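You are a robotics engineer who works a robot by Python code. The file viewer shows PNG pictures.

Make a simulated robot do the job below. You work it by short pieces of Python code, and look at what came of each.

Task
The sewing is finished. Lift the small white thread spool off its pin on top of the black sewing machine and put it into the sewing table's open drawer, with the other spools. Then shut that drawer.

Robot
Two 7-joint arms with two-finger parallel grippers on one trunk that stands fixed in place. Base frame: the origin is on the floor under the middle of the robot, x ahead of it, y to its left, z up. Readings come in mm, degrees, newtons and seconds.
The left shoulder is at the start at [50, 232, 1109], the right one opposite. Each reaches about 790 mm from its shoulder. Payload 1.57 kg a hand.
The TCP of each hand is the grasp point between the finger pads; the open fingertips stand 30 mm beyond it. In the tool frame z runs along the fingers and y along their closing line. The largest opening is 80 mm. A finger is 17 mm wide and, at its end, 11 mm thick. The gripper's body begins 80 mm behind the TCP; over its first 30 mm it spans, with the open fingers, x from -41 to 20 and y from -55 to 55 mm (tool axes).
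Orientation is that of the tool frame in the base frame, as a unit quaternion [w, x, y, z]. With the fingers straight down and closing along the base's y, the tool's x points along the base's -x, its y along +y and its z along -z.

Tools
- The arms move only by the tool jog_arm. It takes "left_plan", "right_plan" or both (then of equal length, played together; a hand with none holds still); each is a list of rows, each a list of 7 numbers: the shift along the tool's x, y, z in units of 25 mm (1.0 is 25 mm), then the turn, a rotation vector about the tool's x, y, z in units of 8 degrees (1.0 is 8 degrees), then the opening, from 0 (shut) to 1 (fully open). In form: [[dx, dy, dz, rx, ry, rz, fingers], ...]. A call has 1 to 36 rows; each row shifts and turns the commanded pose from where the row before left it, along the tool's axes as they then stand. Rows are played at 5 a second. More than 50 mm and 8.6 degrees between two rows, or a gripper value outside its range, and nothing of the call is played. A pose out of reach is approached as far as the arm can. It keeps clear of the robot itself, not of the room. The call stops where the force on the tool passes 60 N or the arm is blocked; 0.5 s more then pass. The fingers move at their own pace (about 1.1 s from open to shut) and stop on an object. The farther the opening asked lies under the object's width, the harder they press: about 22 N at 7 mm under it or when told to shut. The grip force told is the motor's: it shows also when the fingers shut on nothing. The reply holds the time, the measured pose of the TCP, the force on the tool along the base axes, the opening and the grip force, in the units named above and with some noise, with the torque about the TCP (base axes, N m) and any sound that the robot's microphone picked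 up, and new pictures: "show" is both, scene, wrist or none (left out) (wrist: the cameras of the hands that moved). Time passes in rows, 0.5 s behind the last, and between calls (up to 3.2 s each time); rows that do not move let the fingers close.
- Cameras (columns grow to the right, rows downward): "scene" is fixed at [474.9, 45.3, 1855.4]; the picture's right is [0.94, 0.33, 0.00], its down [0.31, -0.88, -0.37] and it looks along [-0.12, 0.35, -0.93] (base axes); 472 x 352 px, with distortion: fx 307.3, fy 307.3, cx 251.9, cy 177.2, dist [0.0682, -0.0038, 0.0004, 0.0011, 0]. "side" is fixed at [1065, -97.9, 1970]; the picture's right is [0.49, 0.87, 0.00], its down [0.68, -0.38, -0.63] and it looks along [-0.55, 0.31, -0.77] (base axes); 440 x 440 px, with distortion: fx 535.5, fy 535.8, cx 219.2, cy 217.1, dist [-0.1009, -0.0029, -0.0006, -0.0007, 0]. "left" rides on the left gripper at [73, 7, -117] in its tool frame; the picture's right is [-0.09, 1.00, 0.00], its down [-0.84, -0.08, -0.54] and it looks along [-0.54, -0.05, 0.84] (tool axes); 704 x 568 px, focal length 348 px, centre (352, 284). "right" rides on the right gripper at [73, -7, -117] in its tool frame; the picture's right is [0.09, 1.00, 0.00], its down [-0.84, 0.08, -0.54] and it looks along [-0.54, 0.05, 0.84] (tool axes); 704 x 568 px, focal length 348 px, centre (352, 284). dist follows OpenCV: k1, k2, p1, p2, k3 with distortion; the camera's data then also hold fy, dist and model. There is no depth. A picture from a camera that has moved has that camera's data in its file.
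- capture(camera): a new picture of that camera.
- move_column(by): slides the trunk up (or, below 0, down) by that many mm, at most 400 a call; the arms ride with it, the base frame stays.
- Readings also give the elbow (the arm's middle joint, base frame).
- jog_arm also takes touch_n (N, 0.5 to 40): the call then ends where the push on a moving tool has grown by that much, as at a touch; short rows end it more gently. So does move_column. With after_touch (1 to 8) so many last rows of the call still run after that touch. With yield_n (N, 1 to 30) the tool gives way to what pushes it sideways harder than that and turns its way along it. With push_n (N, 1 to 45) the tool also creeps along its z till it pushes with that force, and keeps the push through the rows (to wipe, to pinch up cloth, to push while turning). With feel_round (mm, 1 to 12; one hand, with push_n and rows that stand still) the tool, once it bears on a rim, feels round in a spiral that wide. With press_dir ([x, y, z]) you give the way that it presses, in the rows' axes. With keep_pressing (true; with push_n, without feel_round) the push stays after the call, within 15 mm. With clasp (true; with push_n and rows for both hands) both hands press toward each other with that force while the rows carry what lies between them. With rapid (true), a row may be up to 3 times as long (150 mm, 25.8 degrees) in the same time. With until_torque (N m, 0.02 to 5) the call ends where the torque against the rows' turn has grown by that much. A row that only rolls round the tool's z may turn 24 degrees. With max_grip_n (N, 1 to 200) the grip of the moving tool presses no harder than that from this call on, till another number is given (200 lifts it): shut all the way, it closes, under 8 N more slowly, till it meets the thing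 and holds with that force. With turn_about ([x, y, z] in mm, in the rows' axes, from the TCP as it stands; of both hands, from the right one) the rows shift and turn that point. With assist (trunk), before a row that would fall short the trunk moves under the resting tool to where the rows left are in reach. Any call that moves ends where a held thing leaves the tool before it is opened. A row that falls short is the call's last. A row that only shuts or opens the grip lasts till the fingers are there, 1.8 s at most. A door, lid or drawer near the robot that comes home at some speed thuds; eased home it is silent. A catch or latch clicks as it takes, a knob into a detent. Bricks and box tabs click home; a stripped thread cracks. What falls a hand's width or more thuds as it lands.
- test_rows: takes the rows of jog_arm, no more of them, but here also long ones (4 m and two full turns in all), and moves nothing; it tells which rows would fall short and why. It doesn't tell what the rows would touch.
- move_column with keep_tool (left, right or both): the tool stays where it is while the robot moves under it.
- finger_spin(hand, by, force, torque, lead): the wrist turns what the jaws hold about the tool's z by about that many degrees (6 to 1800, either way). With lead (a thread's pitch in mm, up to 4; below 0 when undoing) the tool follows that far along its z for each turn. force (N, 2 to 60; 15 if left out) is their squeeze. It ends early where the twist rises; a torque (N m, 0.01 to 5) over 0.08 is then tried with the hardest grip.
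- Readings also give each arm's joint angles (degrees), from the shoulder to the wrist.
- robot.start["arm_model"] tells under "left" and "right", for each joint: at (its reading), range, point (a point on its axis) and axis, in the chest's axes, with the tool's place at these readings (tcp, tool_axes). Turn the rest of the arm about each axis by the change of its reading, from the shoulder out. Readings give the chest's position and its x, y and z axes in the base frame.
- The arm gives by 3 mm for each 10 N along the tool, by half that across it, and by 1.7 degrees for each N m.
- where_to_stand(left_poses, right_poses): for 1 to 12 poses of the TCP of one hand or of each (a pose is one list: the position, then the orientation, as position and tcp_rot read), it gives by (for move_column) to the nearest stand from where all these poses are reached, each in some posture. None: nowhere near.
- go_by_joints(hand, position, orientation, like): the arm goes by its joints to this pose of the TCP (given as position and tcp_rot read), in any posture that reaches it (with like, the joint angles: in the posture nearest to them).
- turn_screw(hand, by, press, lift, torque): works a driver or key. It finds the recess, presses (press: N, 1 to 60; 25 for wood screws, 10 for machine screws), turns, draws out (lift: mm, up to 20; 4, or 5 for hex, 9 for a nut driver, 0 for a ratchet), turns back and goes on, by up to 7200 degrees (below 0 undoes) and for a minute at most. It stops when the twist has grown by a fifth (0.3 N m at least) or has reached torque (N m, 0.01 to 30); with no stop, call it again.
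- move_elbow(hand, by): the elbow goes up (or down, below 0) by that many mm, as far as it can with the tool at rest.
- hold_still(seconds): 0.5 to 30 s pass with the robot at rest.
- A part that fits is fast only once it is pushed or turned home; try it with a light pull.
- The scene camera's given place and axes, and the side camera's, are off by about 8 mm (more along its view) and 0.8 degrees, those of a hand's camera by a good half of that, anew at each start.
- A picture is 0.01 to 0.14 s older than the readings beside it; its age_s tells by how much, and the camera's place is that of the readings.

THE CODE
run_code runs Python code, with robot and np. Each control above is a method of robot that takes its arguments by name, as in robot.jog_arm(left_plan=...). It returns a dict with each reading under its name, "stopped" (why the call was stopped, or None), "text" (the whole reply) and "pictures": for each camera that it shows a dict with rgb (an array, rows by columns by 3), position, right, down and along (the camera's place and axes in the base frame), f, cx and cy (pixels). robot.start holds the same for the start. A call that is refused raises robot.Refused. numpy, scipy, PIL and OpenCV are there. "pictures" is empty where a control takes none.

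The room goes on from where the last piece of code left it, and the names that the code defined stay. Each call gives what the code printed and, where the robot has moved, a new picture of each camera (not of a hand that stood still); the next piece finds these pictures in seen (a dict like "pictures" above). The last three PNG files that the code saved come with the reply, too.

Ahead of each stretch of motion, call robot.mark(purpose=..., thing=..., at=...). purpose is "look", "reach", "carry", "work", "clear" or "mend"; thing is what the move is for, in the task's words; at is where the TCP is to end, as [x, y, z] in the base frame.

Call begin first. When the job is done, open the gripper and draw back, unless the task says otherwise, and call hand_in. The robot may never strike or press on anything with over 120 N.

Request:
begin()

```text
The code runs in /workdir/runs/start0.
time_s: 0.0
left_position: [316.1, 372.3, 1277.6]
left_tcp_rot: [0.0, 0.0, 1.0, -0.001]
left_contact_force: [-0.1, 0.4, -0.1]
left_torque: [0.01, 0.0, -0.01]
left_gripper_width: 80.1
left_finger_force: 0.0
left_joint angles: [0.6, 143.9, 21.8, 75.4, 143.1, -115.2, 9.0]
left_elbow: [67.8, 398.1, 1352.5]
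right_position: [344.6, 50.7, 1208.0]
right_tcp_rot: [0.001, 0.0, 1.0, 0.0]
right_contact_force: [-0.7, -0.3, -0.3]
right_torque: [0.0, 0.01, 0.0]
right_gripper_width: 80.2
right_finger_force: 0.1
right_joint angles: [126.7, -3.3, -74.3, 64.3, -59.6, 115.2, -100.3]
right_elbow: [281.7, -197.2, 1287.9]
trunk travel left (down, up): [-278.0, 165.0]
chest position: [0.9, 0.5, 1109.5]
chest axes: [[1.0, -0.0002, 0.0], [0.0002, 1.0, 0.0], [0.0, 0.0, 1.0]]
at 0 s; pictures: scene, right, left, side
```

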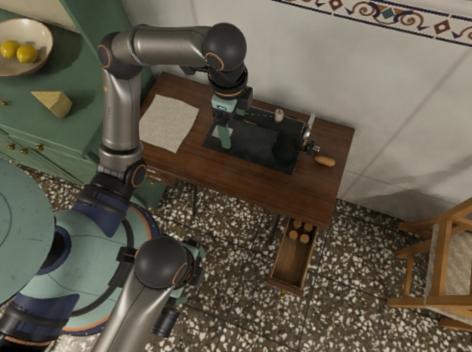

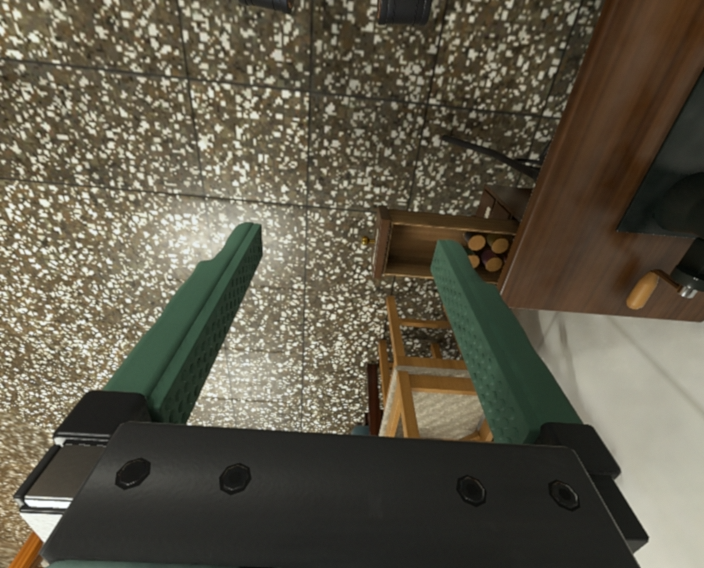

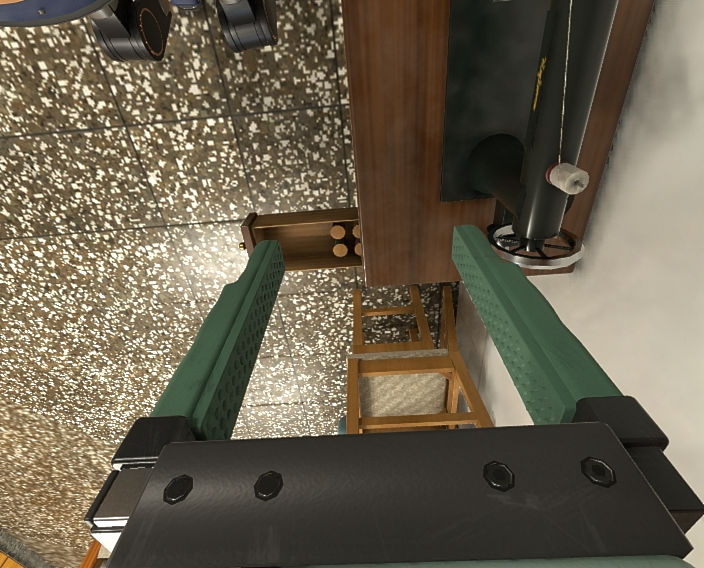

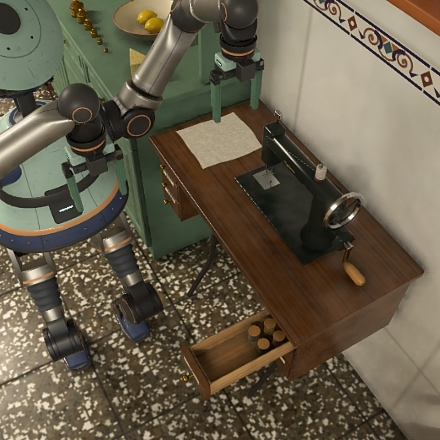

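```python
from PIL import Image
import cv2
S=robot.start
print(S.keys())
P=S['pictures']
for k,v in P.items():
    print(k,{a:b for a,b in v.items() if a!='rgb'})
print(S['arm_model'])
def crop(p,x0,y0,x1,y1,s,name):
    im=Image.fromarray(p['rgb']).crop((x0,y0,x1,y1)).resize(((x1-x0)*s,(y1-y0)*s),Image.BICUBIC); im.save(name)
crop(P['left'],500,120,630,290,6,'a.png')
crop(P['side'],250,100,390,290,6,'b.png')
crop(P['scene'],230,85,350,185,8,'c.png')
```

```text
dict_keys(['stopped', 'text', 'time_s', 'left_position', 'left_tcp_rot', 'left_contact_force', 'left_torque', 'left_gripper_width', 'left_finger_force', 'left_joint angles', 'left_elbow', 'right_position', 'right_tcp_rot', 'right_contact_force', 'right_torque', 'right_gripper_width', 'right_finger_force', 'right_joint angles', 'right_elbow', 'trunk travel left (down, up)', 'chest position', 'chest axes', 'pictures', 'arm_model'])
scene {'position': array([ 474.9,   45.3, 1855.4]), 'right': array([0.9429, 0.3329, 0.    ]), 'down': array([ 0.3096, -0.8768, -0.3679]), 'along': array([-0.1225,  0.3469, -0.9299]), 'f': 307.3, 'cx': 251.9, 'cy': 177.2, 'fy': 307.3, 'dist': array([ 0.0682, -0.0038,  0.0004,  0.0011,  0.    ]), 'model': 'radial', 'age_s': 0.109}
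right {'position': array([ 271.4,   45.4, 1326.1]), 'right': array([-0.0917,  0.9958,  0.0018]), 'down': array([0.8364, 0.076 , 0.5429]), 'along': array([ 0.5404,  0.0513, -0.8398]), 'f': 348.1, 'cx': 352.0, 'cy': 284.0, 'age_s': 0.121}
left {'position': array([ 242.7,  379.6, 1394.6]), 'right': array([9.270e-02, 9.957e-01, 3.000e-04]), 'down': array([ 0.8366, -0.078 ,  0.5421]), 'along': array([ 0.5398, -0.05  , -0.8403]), 'f': 348.1, 'cx': 352.0, 'cy': 284.0, 'age_s': 0.124}
side {'position': array([1065. ,  -97.9, 1970. ]), 'right': array([0.4885, 0.8726, 0.    ]), 'down': array([ 0.6757, -0.3783, -0.6327]), 'along': array([-0.5521,  0.309 , -0.7744]), 'f': 535.5, 'cx': 219.2, 'cy': 217.1, 'fy': 535.8, 'dist': array([-0.1009, -0.0029, -0.0006, -0.0007,  0.    ]), 'model': 'radial', 'age_s': 0.107}
{'left': {'at': [0.61, 143.9, 21.81, 75.37, 143.14, -115.17, 9.04], 'range': [[-66.0, 170.0], [-23.0, 147.0], [-147.0, 147.0], [2.0, 144.0], [-164.0, 164.0], [-115.0, 115.0], [-172.0, 172.0]], 'point': [[50.0, 167.7, 0.0], [50.0, 232.1, 0.0], [49.2, 284.1, 71.4], [66.0, 399.6, 242.5], [142.6, 399.6, 295.8], [315.9, 372.2, 378.2], [315.9, 372.2, 323.2]], 'axis': [[0.0, -1.0, 0.0], [0.9999, 0.0, 0.0107], [0.0086, -0.5892, -0.8079], [0.3774, 0.7501, -0.5431], [-0.8938, 0.1416, -0.4255], [-0.1566, -0.9877, 0.0002], [-0.0002, 0.0002, 1.0]], 'slides': [False, False, False, False, False, False, False], 'tcp': [315.9, 372.1, 168.2], 'tool_axes': [[-1.0, -0.0006, -0.0002], [-0.0006, 1.0, -0.0002], [0.0002, -0.0002, -1.0]]}, 'right': {'at': [126.69, -3.26, -74.26, 64.3, -59.65, 115.16, -100.27], 'range': [[-66.0, 170.0], [-23.0, 147.0], [-147.0, 147.0], [2.0, 144.0], [-164.0, 164.0], [-115.0, 115.0], [-172.0, 172.0]], 'point': [[50.0, -167.7, 0.0], [50.0, -232.1, 0.0], [120.7, -227.1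, 52.7], [281.6, -196.1, 179.4], [312.6, -122.2, 227.3], [343.9, 50.4, 309.7], [343.9, 50.4, 254.7]], 'axis': [[0.0, -1.0, 0.0], [0.5975, 0.0, -0.8018], [0.8005, 0.0569, 0.5966], [-0.5627, -0.2709, 0.781], [0.1616, 0.8905, 0.4253], [-0.9839, 0.1786, 0.0], [0.0001, 0.0001, -1.0]], 'slides': [False, False, False, False, False, False, False], 'tcp': [343.9, 50.4, 99.7], 'tool_axes': [[-1.0, 0.0003, -0.0001], [0.0003, 1.0, 0.0001], [0.0001, 0.0001, -1.0]]}}
at 0 s; pictures: a.png, b.png, c.png
```

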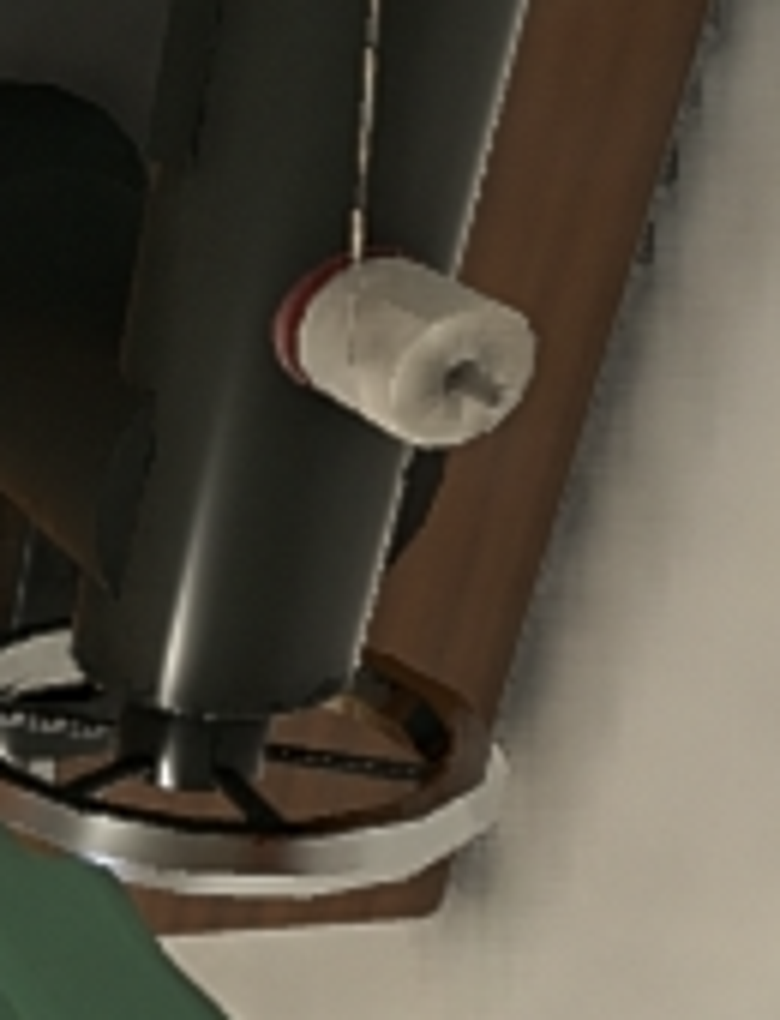

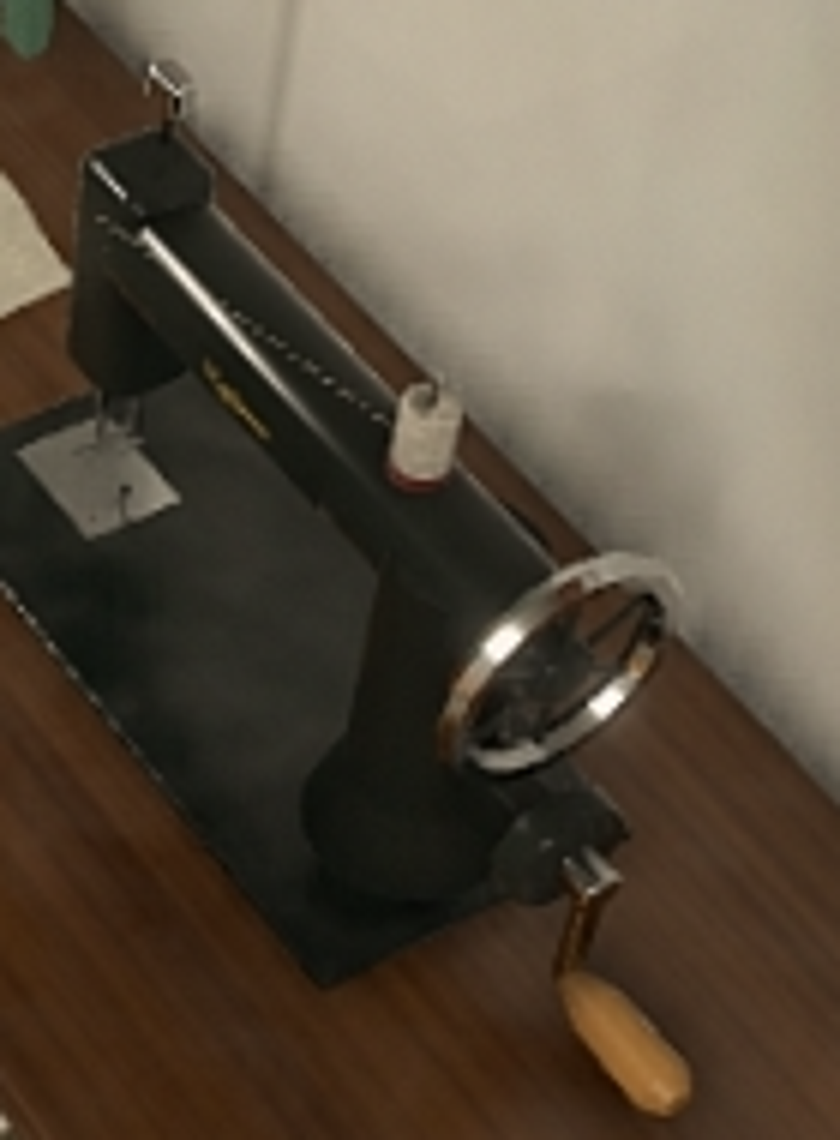

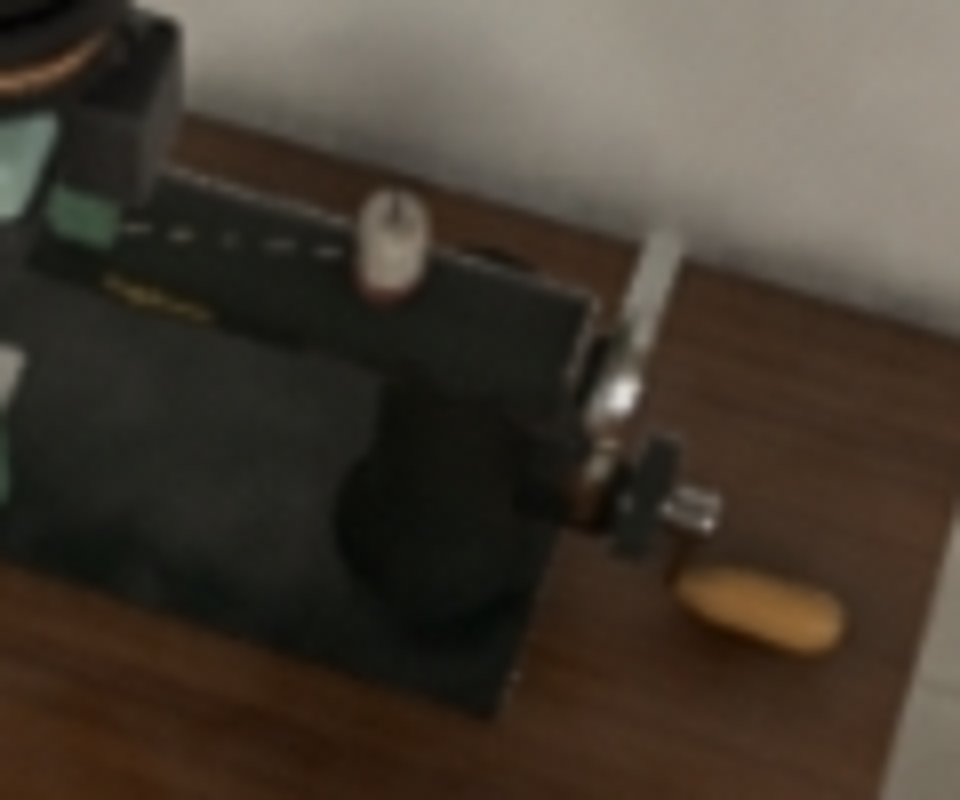

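```python
crop(P['left'],230,190,380,300,7,'a.png')
crop(P['side'],165,290,315,410,7,'b.png')
crop(P['right'],350,170,540,320,6,'c.png')
```

```text
at 0 s; pictures: a.png, b.png, c.png
```

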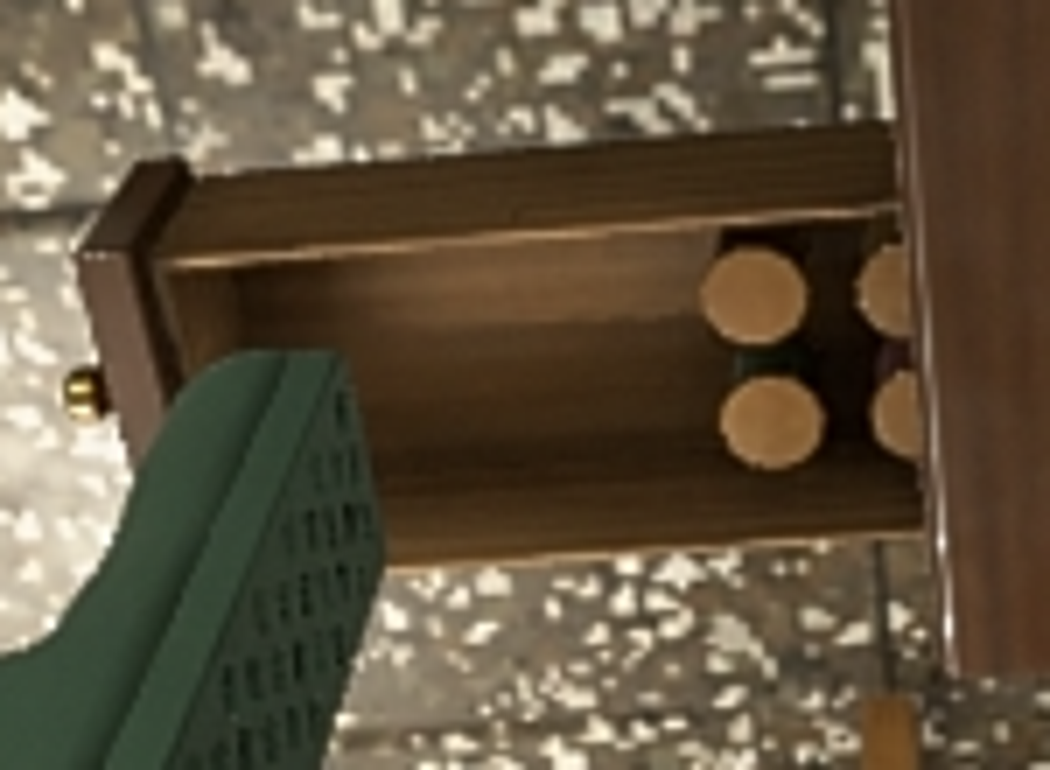

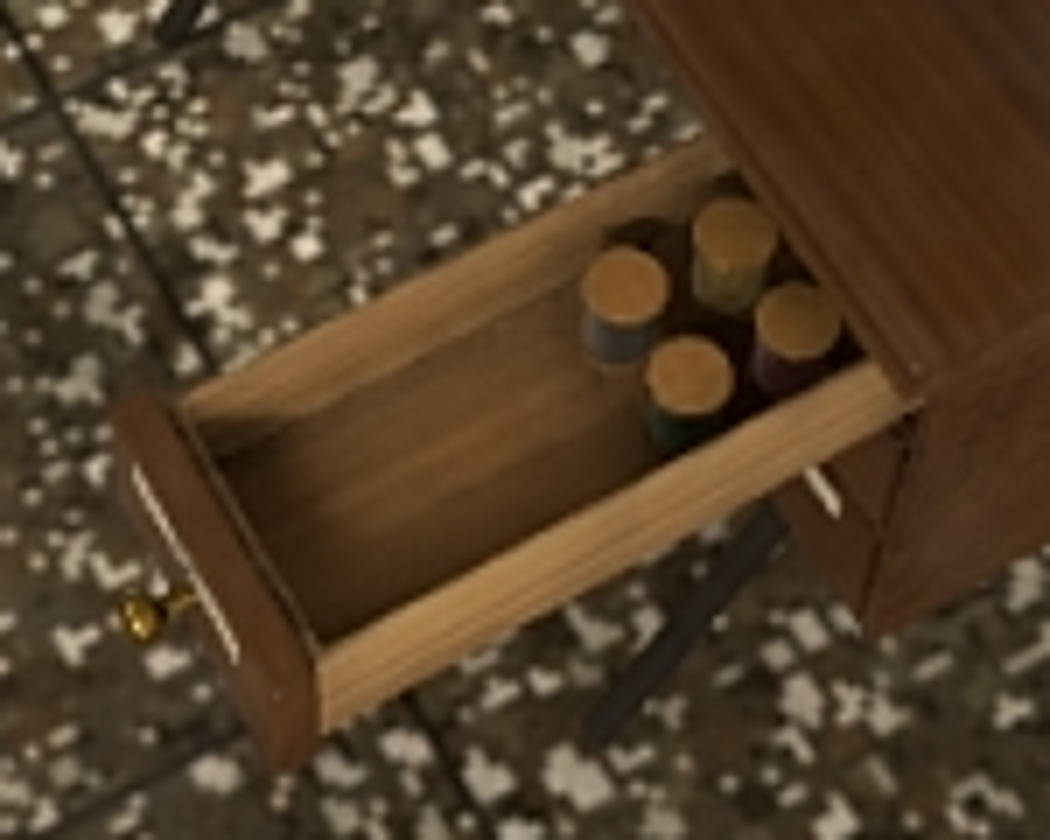

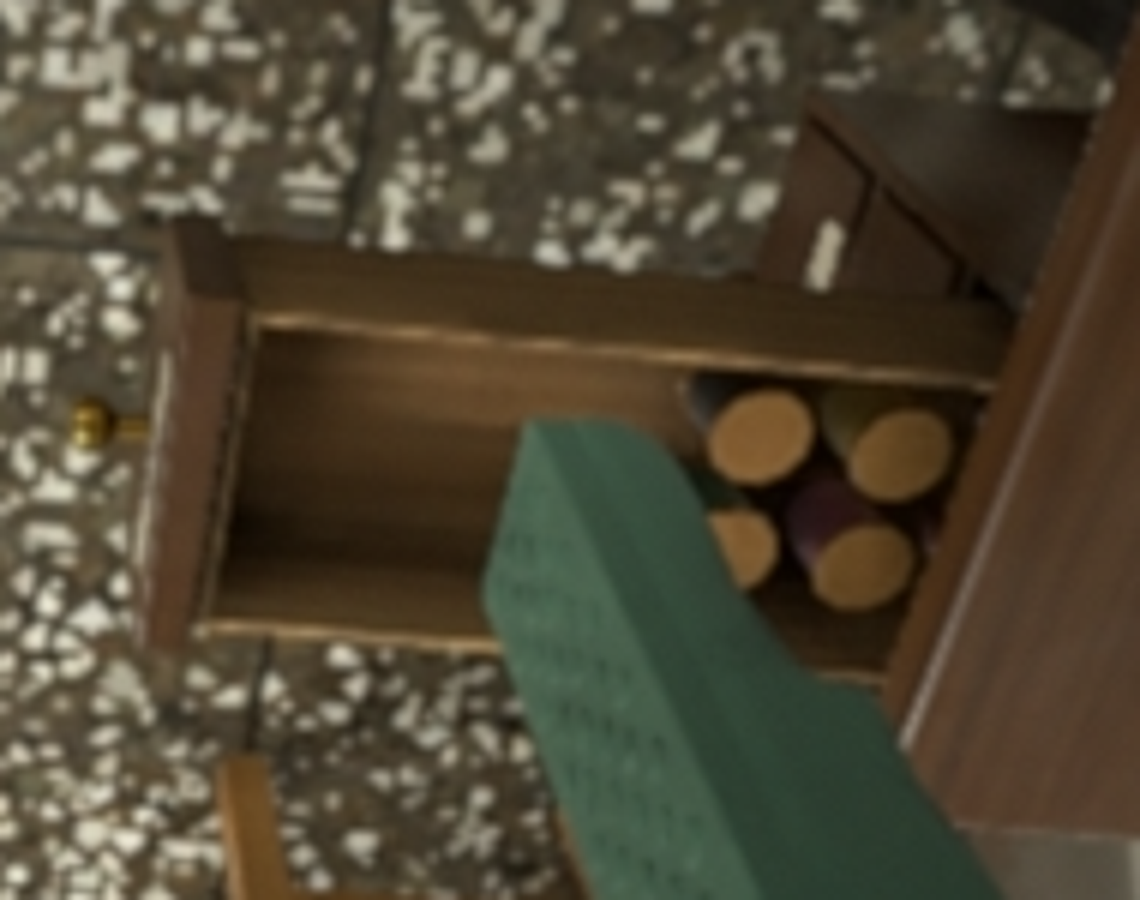

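```python
crop(P['scene'],250,200,350,310,9,'a.png')
crop(P['scene'],110,50,380,310,4,'b.png')
crop(P['side'],130,80,440,420,3,'c.png')
```

```text
at 0 s; pictures: a.png, b.png, c.png
```

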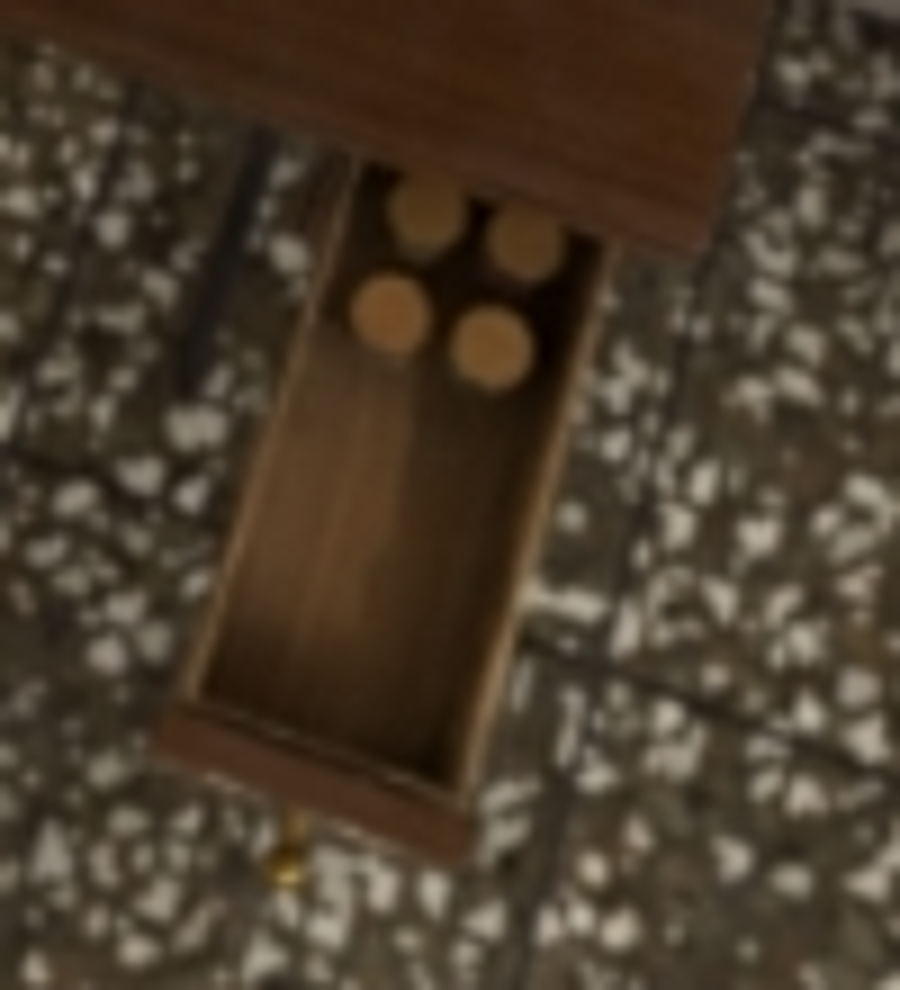

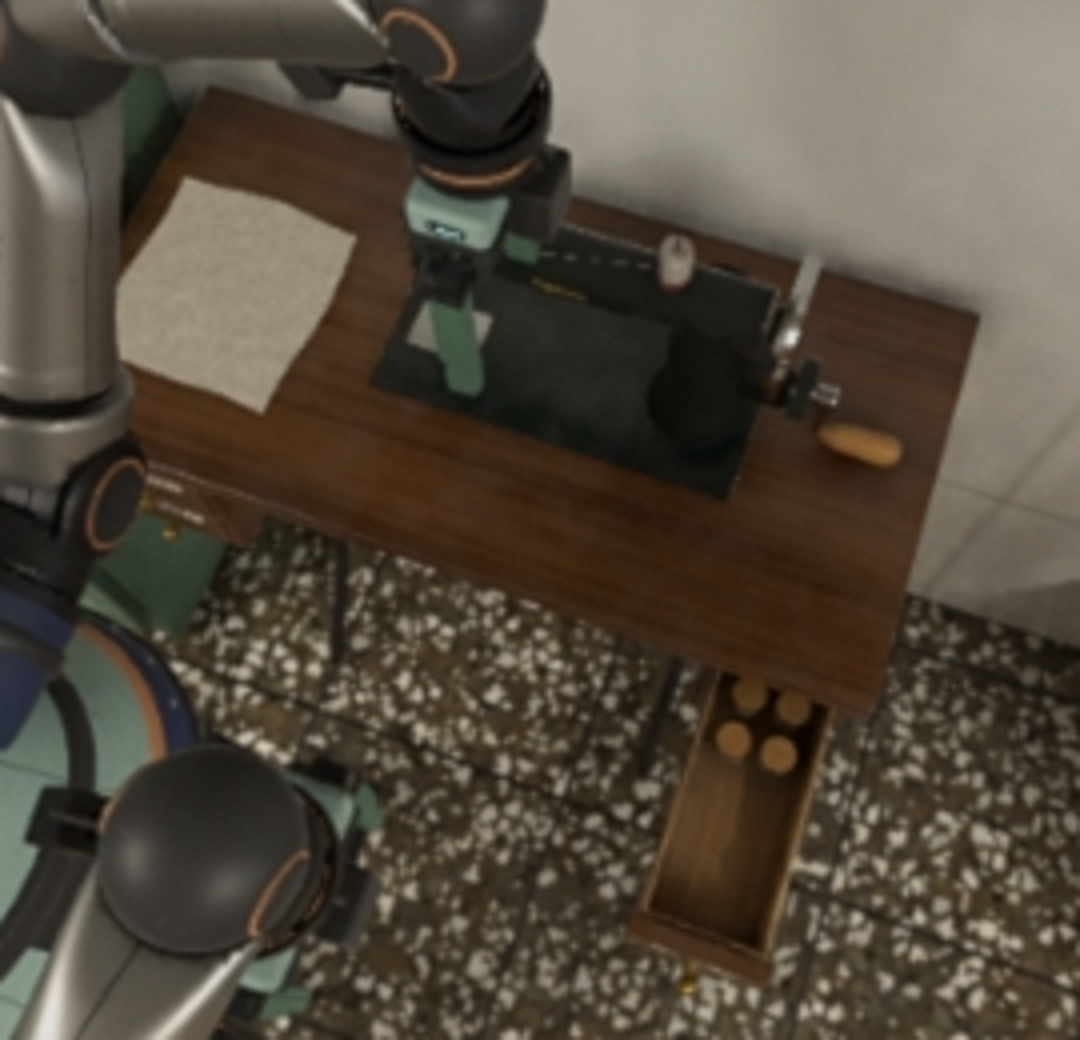

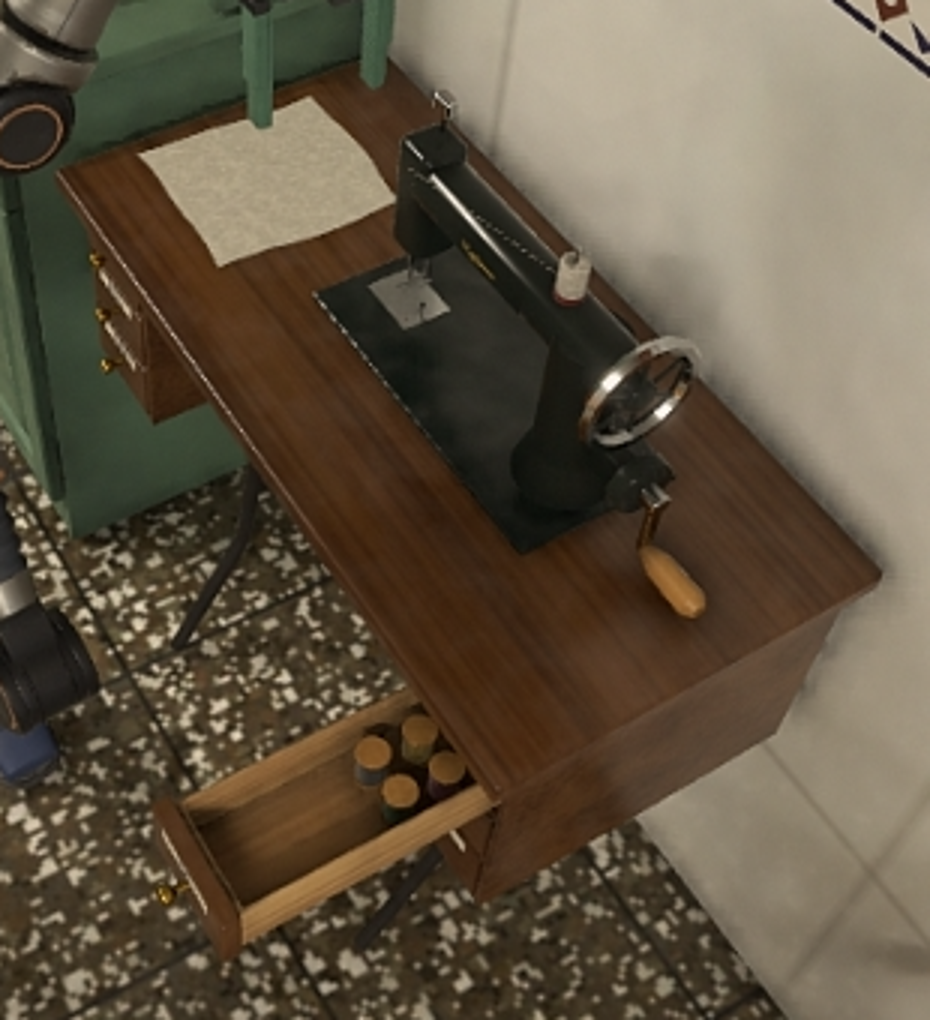

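```python
from scipy.spatial.transform import Rotation as R
from scipy.optimize import least_squares
def camR(p): 
    M=np.array([p['right'],p['down'],p['along']]); U,_,V=np.linalg.svd(M); return U@V
def proj(p,X,corr=None):
    M=camR(p); c=np.array(p['position'],float)
    if corr is not None:
        c=c+M.T@corr[:3]; M=R.from_rotvec(np.radians(corr[3:])).as_matrix()@M
    q=M@(np.array(X,float)-c); x,y=q[0]/q[2],q[1]/q[2]
    if 'dist' in p:
        k1,k2,p1,p2,k3=p['dist']; r2=x*x+y*y; g=1+k1*r2+k2*r2*r2+k3*r2**3
        x,y=x*g+2*p1*x*y+p2*(r2+2*x*x), y*g+p1*(r2+2*y*y)+2*p2*x*y
    return np.array([p['f']*x+p['cx'],p.get('fy',p['f'])*y+p['cy']])
def tri(obs,x0=(500,300,800)):
    r=least_squares(lambda X:np.concatenate([proj(o[0],X,o[2] if len(o)>2 else None)-o[1] for o in obs]),x0)
    return r.x.round(1),r.fun.round(1)
def onz(p,uv,z,corr=None):
    r=least_squares(lambda X:proj(p,[X[0],X[1],z],corr)-uv,[500,300]); return np.append(r.x,z).round(1)
def c(x0,y0,s): return lambda X,Y:np.array([x0+X/s,y0+Y/s])
L1=c(500,120,6);D1=c(250,100,6);C1=c(230,85,8)
L2=c(230,190,7);D2=c(165,290,7);R2=c(350,170,6);C2=c(250,200,9);C3=c(110,50,4);D3=c(130,80,3)
pts={
'spooltop':{'left':L1(463,376),'side':D1(430,402),'scene':C1(394,216)},
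'pintop':{'left':L1(497,395),'side':D1(437,376),'scene':C1(396,190)},
'knob':{'left':L2(84,393),'side':D2(141,617),'right':R2(92,425),'scene':C2(287,866)},
's1':{'left':L2(754,295),'side':D2(625,286),'right':R2(761,437),'scene':C2(391,313)},
's2':{'left':L2(772,422),'side':D2(689,375),'scene':C2(491,347)},
's3':{'side':D2(734,235),'right':R2(900,455),'scene':C2(427,208)},
's4':{'side':D2(798,320),'right':R2(862,566),'scene':C2(526,239)},
'dFL':{'left':L2(155,264),'side':D2(180,410),'right':R2(254,320),'scene':C2(194,698)},
'dFR':{'side':D2(321,655),'right':R2(203,628),'scene':C2(460,797)},
'fTL':{'left':L2(80,256),'side':D2(110,412),'right':R2(186,296),'scene':C2(152,750)},
'fTR':{'side':D2(268,703),'right':R2(138,651),'scene':C2(465,866)},
'tabFR':{'left':L2(952,676),'side':D2(914,372),'scene':C2(700,256)},
'tabBR':{'left':L1(441,914),'side':D3(881,574),'scene':C3(979,316)},
'bedFR':{'left':np.array([440.5,201.5]),'side':D1(326,988),'scene':C1(494,717),'right':np.array([617.5,232.5])},
'bedFL':{'side':D3(314,294),'scene':C3(371,383)},
}
for k,o in pts.items(): print(k,*tri([(P[n],uv) for n,uv in o.items()]))
names=list(pts); cams=['scene','side','left','right']
sig={'scene':[5,5,9,.5,.5,.5],'side':[5,5,9,.5,.5,.5],'left':[2.5,2.5,4,.28,.28,.28],'right':[2.5,2.5,4,.28,.28,.28]}
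def res(v):
    cc={n:v[6*i:6*i+6] for i,n in enumerate(cams)}; X=v[24:].reshape(-1,3); out=[cc[n]/sig[n] for n in cams]
    for k,x in zip(names,X):
        for n,uv in pts[k].items(): out.append((proj(P[n],x,cc[n])-uv)/0.5)
    return np.concatenate(out)
v0=np.concatenate([np.zeros(24)]+[tri([(P[n],uv) for n,uv in pts[k].items()])[0] for k in names])
r=least_squares(res,v0)
CC={n:r.x[6*i:6*i+6] for i,n in enumerate(cams)}
print({n:x.round(2) for n,x in CC.items()}, np.sqrt(np.mean(r.fun**2)))
XX=dict(zip(names,r.x[24:].reshape(-1,3)))
for k in names: print(k,XX[k].round(1))
```

```text
spooltop [ 372.   602.3 1027.3] [-3.8 -1.3  6.7 -4.7  0.6 -2.9]
pintop [ 371.3  601.2 1041.1] [-3.1 -1.1  5.9 -4.4  0.4 -2. ]
knob [570.2  96.3 693.6] [-2.4  0.4  5.  -0.6 -2.3 -1.7  0.6 -1.1]
s1 [547.4 313.4 710.1] [-3.5 -0.2  5.6 -1.8 -1.8 -1.4  0.8 -1.5]
s2 [589.9 312.1 704.8] [-4.2 -1.6  4.6 -0.4  0.4 -0.8]
s3 [547.2 353.2 720.4] [ 3.1 -3.1 -3.2 -0.5  0.1 -0.5]
s4 [588.8 354.1 719.8] [ 3.  -2.8 -3.1 -0.4 -0.1 -0.4]
dFL [517.2 140.4 721.4] [-2.2  0.3  4.9 -0.8 -2.1 -1.6  0.9 -1.1]
dFR [622.9 135.9 734.3] [ 3.4 -2.1 -3.2 -0.9  0.8  0.1]
fTL [509.6 118.5 725.4] [-3.4 -0.2  5.7 -0.3 -1.8 -1.6  1.6 -1.4]
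fTR [630.8 113.4 738.4] [ 4.2 -2.5 -4.1 -1.2  0.9  0.1]
tabFR [650.6 362.1 766.3] [-4.6 -1.6  4.7 -0.7  0.3 -1.4]
tabBR [647.3 788.6 778.4] [-5.3 -1.7  5.4 -4.  -0.  -2.5]
bedFR [472.7 512.9 784.6] [-3.5  0.4  5.5 -3.4  1.  -1.9 -1.2 -1.8]
bedFL [109.2 496.1 785.6] [ 1.5 -0.8 -1.   1.9]
{'scene': array([ 0.67,  0.06, -0.37, -0.44, -0.1 ,  0.21]), 'side': array([ 2.25, -1.62, -3.29, -0.38, -0.5 ,  0.24]), 'left': array([-0.99,  0.27,  1.18,  0.07,  0.31,  0.07]), 'right': array([ 0.49, -0.67, -0.4 , -0.06, -0.06, -0.02])} 0.5323666003386872
spooltop [ 373.   599.3 1031.4]
pintop [ 372.3  598.3 1044.7]
knob [567.2 101.  703.4]
s1 [545.6 315.8 717.4]
s2 [588.4 316.5 719. ]
s3 [547.4 362.4 717.5]
s4 [589.1 363.6 717.3]
dFL [514.6 144.2 731. ]
dFR [622.  144.1 735. ]
fTL [507.  122.4 735.3]
fTR [629.9 121.5 739.5]
tabFR [649.  366.1 777.8]
tabBR [649.  789.4 783.7]
bedFR [472.2 513.3 789.3]
bedFL [112.1 508.2 797.9]
at 0 s; pictures: none, as the robot has not moved
```

```python
from PIL import ImageDraw
def overlay(p,box,s,lines,name,corr=None,gain=1.0):
    x0,y0,x1,y1=box
    a=(255*(p['rgb']/255.)**(1/gain)).astype(np.uint8)
    im=Image.fromarray(a).crop(box).resize(((x1-x0)*s,(y1-y0)*s),Image.BICUBIC); d=ImageDraw.Draw(im)
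    for L in lines:
        q=[tuple((proj(p,X,corr)-[x0,y0])*s) for X in L]
        d.line(q,fill=(0,255,255),width=1)
    im.save(name); return im
def circ(x,y,z,r): return [[x+r*np.cos(t),y+r*np.sin(t),z] for t in np.linspace(0,2*np.pi,40)]
ls=[circ(373,599.3,1031.4,12),circ(373,599.3,998,12)]
i1=overlay(P['left'],(535,150,605,210),10,ls,'a.png',CC['left'])
i2=overlay(P['side'],(300,150,340,190),15,ls,'a.png',CC['side'])
im=Image.new('RGB',(1300,600)); im.paste(i1,(0,0)); im.paste(i2,(700,0)); im.save('a.png')
def rect(x0,x1,y0,y1,z): return [[x0,y0,z],[x1,y0,z],[x1,y1,z],[x0,y1,z],[x0,y0,z]]
ls=[rect(514.6,622,144,380,733),rect(514.6,622,144,380,675),circ(545.6,315.8,718,17.5),circ(545.6,315.8,675,17.5)]
overlay(P['side'],(165,290,315,410),7,ls,'b.png',CC['side'],1.5)
overlay(P['right'],(350,170,540,320),6,ls,'c.png',CC['right'],1.5)
def Rq(q): return R.from_quat([q[1],q[2],q[3],q[0]])
def qR(r): x,y,z,w=r.as_quat(); return [float(w),float(x),float(y),float(z)]
DOWN=Rq([0,0,1,0])
def ori(yaw=0,tx=0,ty=0): return R.from_euler('x',tx,degrees=True)*R.from_euler('y',ty,degrees=True)*R.from_euler('z',yaw,degrees=True)*DOWN
for name,ps in {'grasp':[[373,599,1033]+qR(DOWN),[373,599,1110]+qR(DOWN)],'place':[[568,255,710]+qR(DOWN)],'push0':[[568,65,725]+qR(DOWN)],
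  'push0t':[[560,55,725]+qR(ori(0,20,-20))],'push1t':[[560,340,725]+qR(ori(0,20,-20))],
  'all':[[373,599,1033]+qR(DOWN),[373,599,1110]+qR(DOWN),[568,255,710]+qR(DOWN),[560,55,725]+qR(ori(0,20,-20))]}.items():
    print(name,robot.where_to_stand(left_poses=ps))
```

```text
grasp {'stopped': None, 'text': 'by: 100.0', 'by': 100.0, 'pictures': {}}
place {'stopped': None, 'text': 'by: -200.0', 'by': -200.0, 'pictures': {}}
push0 {'stopped': None, 'text': 'by: -100.0', 'by': -100.0, 'pictures': {}}
push0t {'stopped': None, 'text': 'by: -200.0', 'by': -200.0, 'pictures': {}}
push1t {'stopped': None, 'text': 'by: -100.0', 'by': -100.0, 'pictures': {}}
all {'stopped': None, 'text': 'by: None', 'by': None, 'pictures': {}}
at 0 s; pictures: scene, side, a.png, b.png, c.png
```

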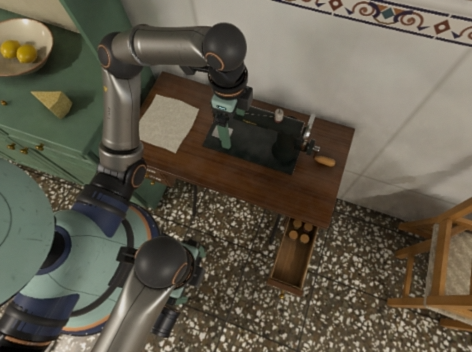

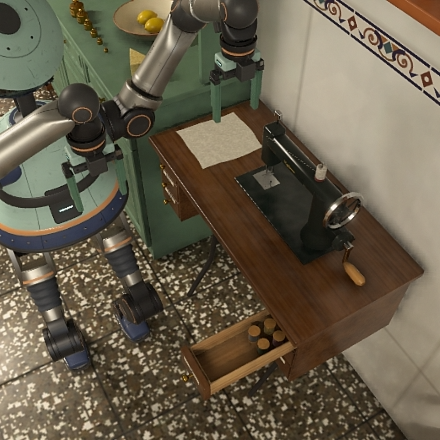

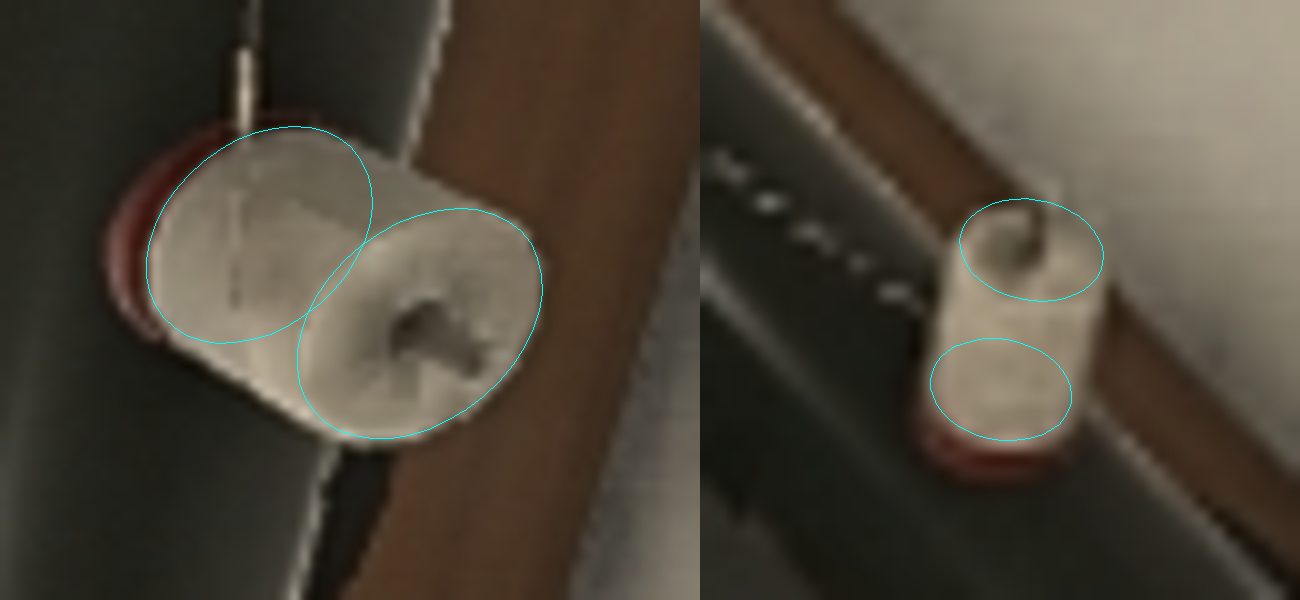

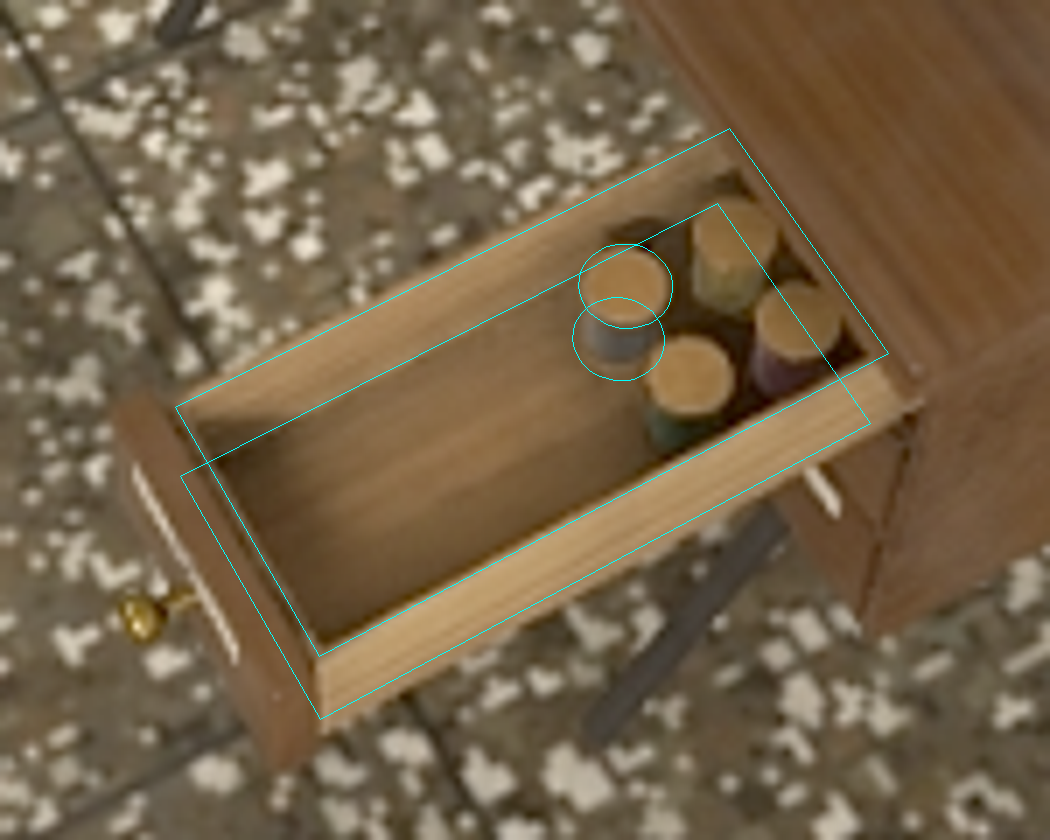

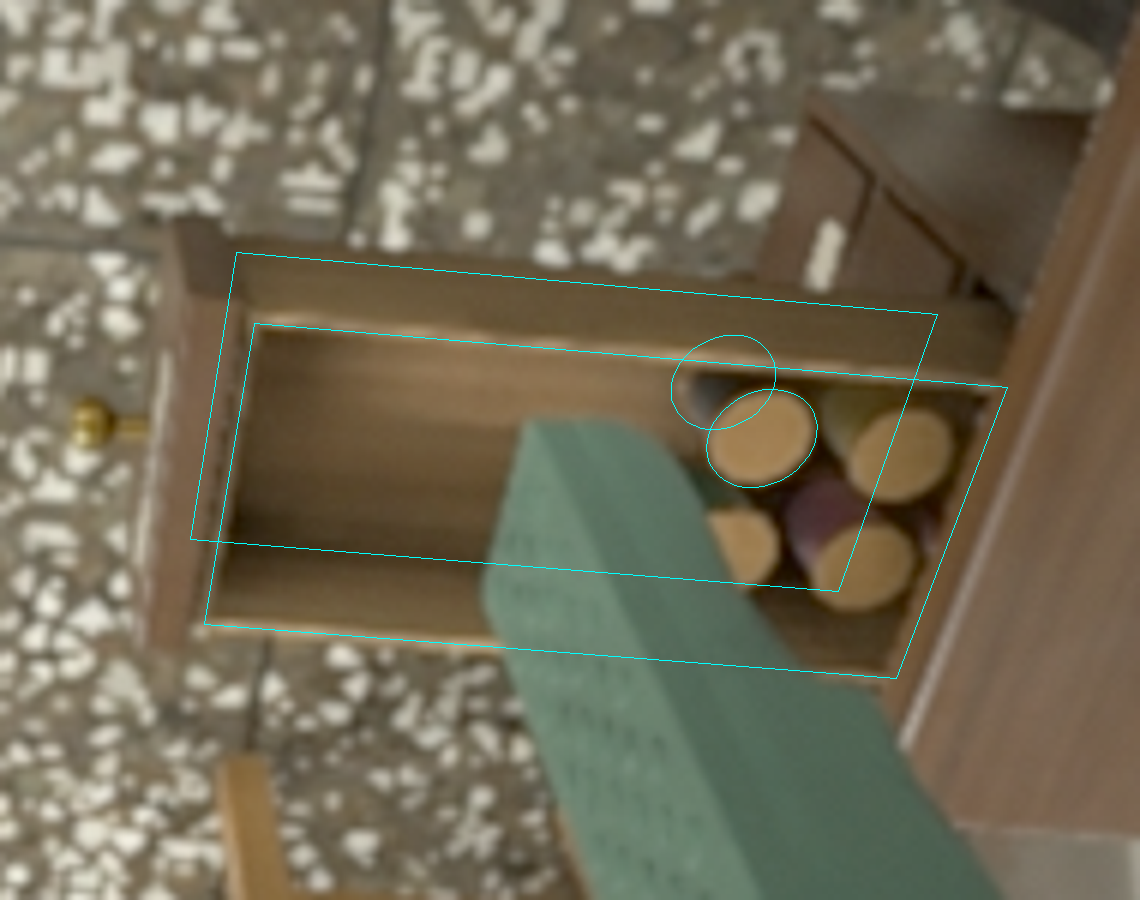

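```python
from scipy.spatial.transform import Slerp
from scipy.interpolate import CubicSpline, PchipInterpolator
def oriL(yaw,lean,roll=0): # fingers lean outward (toward heading yaw) by lean, about the closing axis
    return R.from_euler('z',yaw,degrees=True)*R.from_euler('y',-lean,degrees=True)*DOWN*R.from_euler('z',roll,degrees=True)
def rows_from(poses,grips):
    rows=[]
    for (p0,r0),(p1,r1),g in zip(poses[:-1],poses[1:],grips):
        d=r0.inv().apply(np.array(p1,float)-p0)/25; w=(r0.inv()*r1).as_rotvec(degrees=True)/8
        rows.append([float(x) for x in (*d,*w,g)])
    return rows
def lin(a,b,n):
    sl=Slerp([0,1],R.concatenate([a[1],b[1]]))
    return [(np.array(a[0],float)+(np.array(b[0],float)-a[0])*t,sl(t)) for t in np.linspace(0,1,n+1)[1:]]
cur=(np.array(S['left_position']),Rq(S['left_tcp_rot']))
def tcp_for(center,r,depth=17): # spool's middle lies 'depth' beyond the TCP
    return np.array(center,float)-r.apply([0,0,depth])
for yaw,lean in [(0,0),(0,20),(30,15),(30,20),(45,20)]:
    g=oriL(yaw,lean); pl=oriL(0,lean)
    G=tcp_for([373,599,1015],g); Pp=tcp_for([572,258,694],pl)
    way=[((G+[0,0,80],g),5),((G,g),2),((G+[0,0,70],g),2),((Pp+[0,0,130],pl),6),((Pp,pl),3),((Pp+[0,-20,90],pl),2),((np.array([560,65,790]),pl),3),((np.array([560,65,720]),pl),2),((np.array([560,340,720]),pl),4)]
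    poses=[cur]
    for w,n in way: poses+=lin(poses[-1],w,n)
    t=robot.test_rows(left_plan=rows_from(poses,[0.6]*len(poses)))
    print(yaw,lean,t['text'])
```

```text
0 0 left hand would fall short: row 15, 16, 17, 18, 19, 20, 21, 22, 23, 24, 25, 26, 27, 28, 29 (row 15: joint 1, 2 at its end (1 is at the shoulder); short by 68.0 mm and 0.0 degrees; another posture of the arm reaches the last pose; with assist the robot looks for a place from which the rows are in reach)
0 20 left hand would fall short: row 16, 17, 18, 19, 20, 21, 22, 23, 24, 25, 26, 27, 28, 29 (row 16: joint 1, 2 at its end (1 is at the shoulder); short by 42.0 mm and 0.0 degrees; another posture of the arm reaches the last pose; with assist the robot looks for a place from which the rows are in reach)
30 15 left hand would fall short: row 15, 16, 17, 18, 19, 20, 21, 22, 23, 24, 25, 26, 27, 28, 29 (row 15: joint 1, 2 at its end (1 is at the shoulder); short by 11.0 mm and 1.0 degrees; another posture of the arm reaches the last pose; with assist the robot looks for a place from which the rows are in reach)
30 20 left hand would fall short: row 16, 17, 18, 19, 20, 21, 22, 23, 24, 25, 26, 27, 28, 29 (row 16: joint 1, 2 at its end (1 is at the shoulder); short by 42.0 mm and 0.0 degrees; another posture of the arm reaches the last pose; with assist the robot looks for a place from which the rows are in reach)
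45 20 left hand would fall short: row 16, 17, 18, 19, 20, 21, 22, 23, 24, 25, 26, 27, 28, 29 (row 16: joint 1, 2 at its end (1 is at the shoulder); short by 42.0 mm and 0.0 degrees; another posture of the arm reaches the last pose; with assist the robot looks for a place from which the rows are in reach)
at 0 s; pictures: scene, side
```

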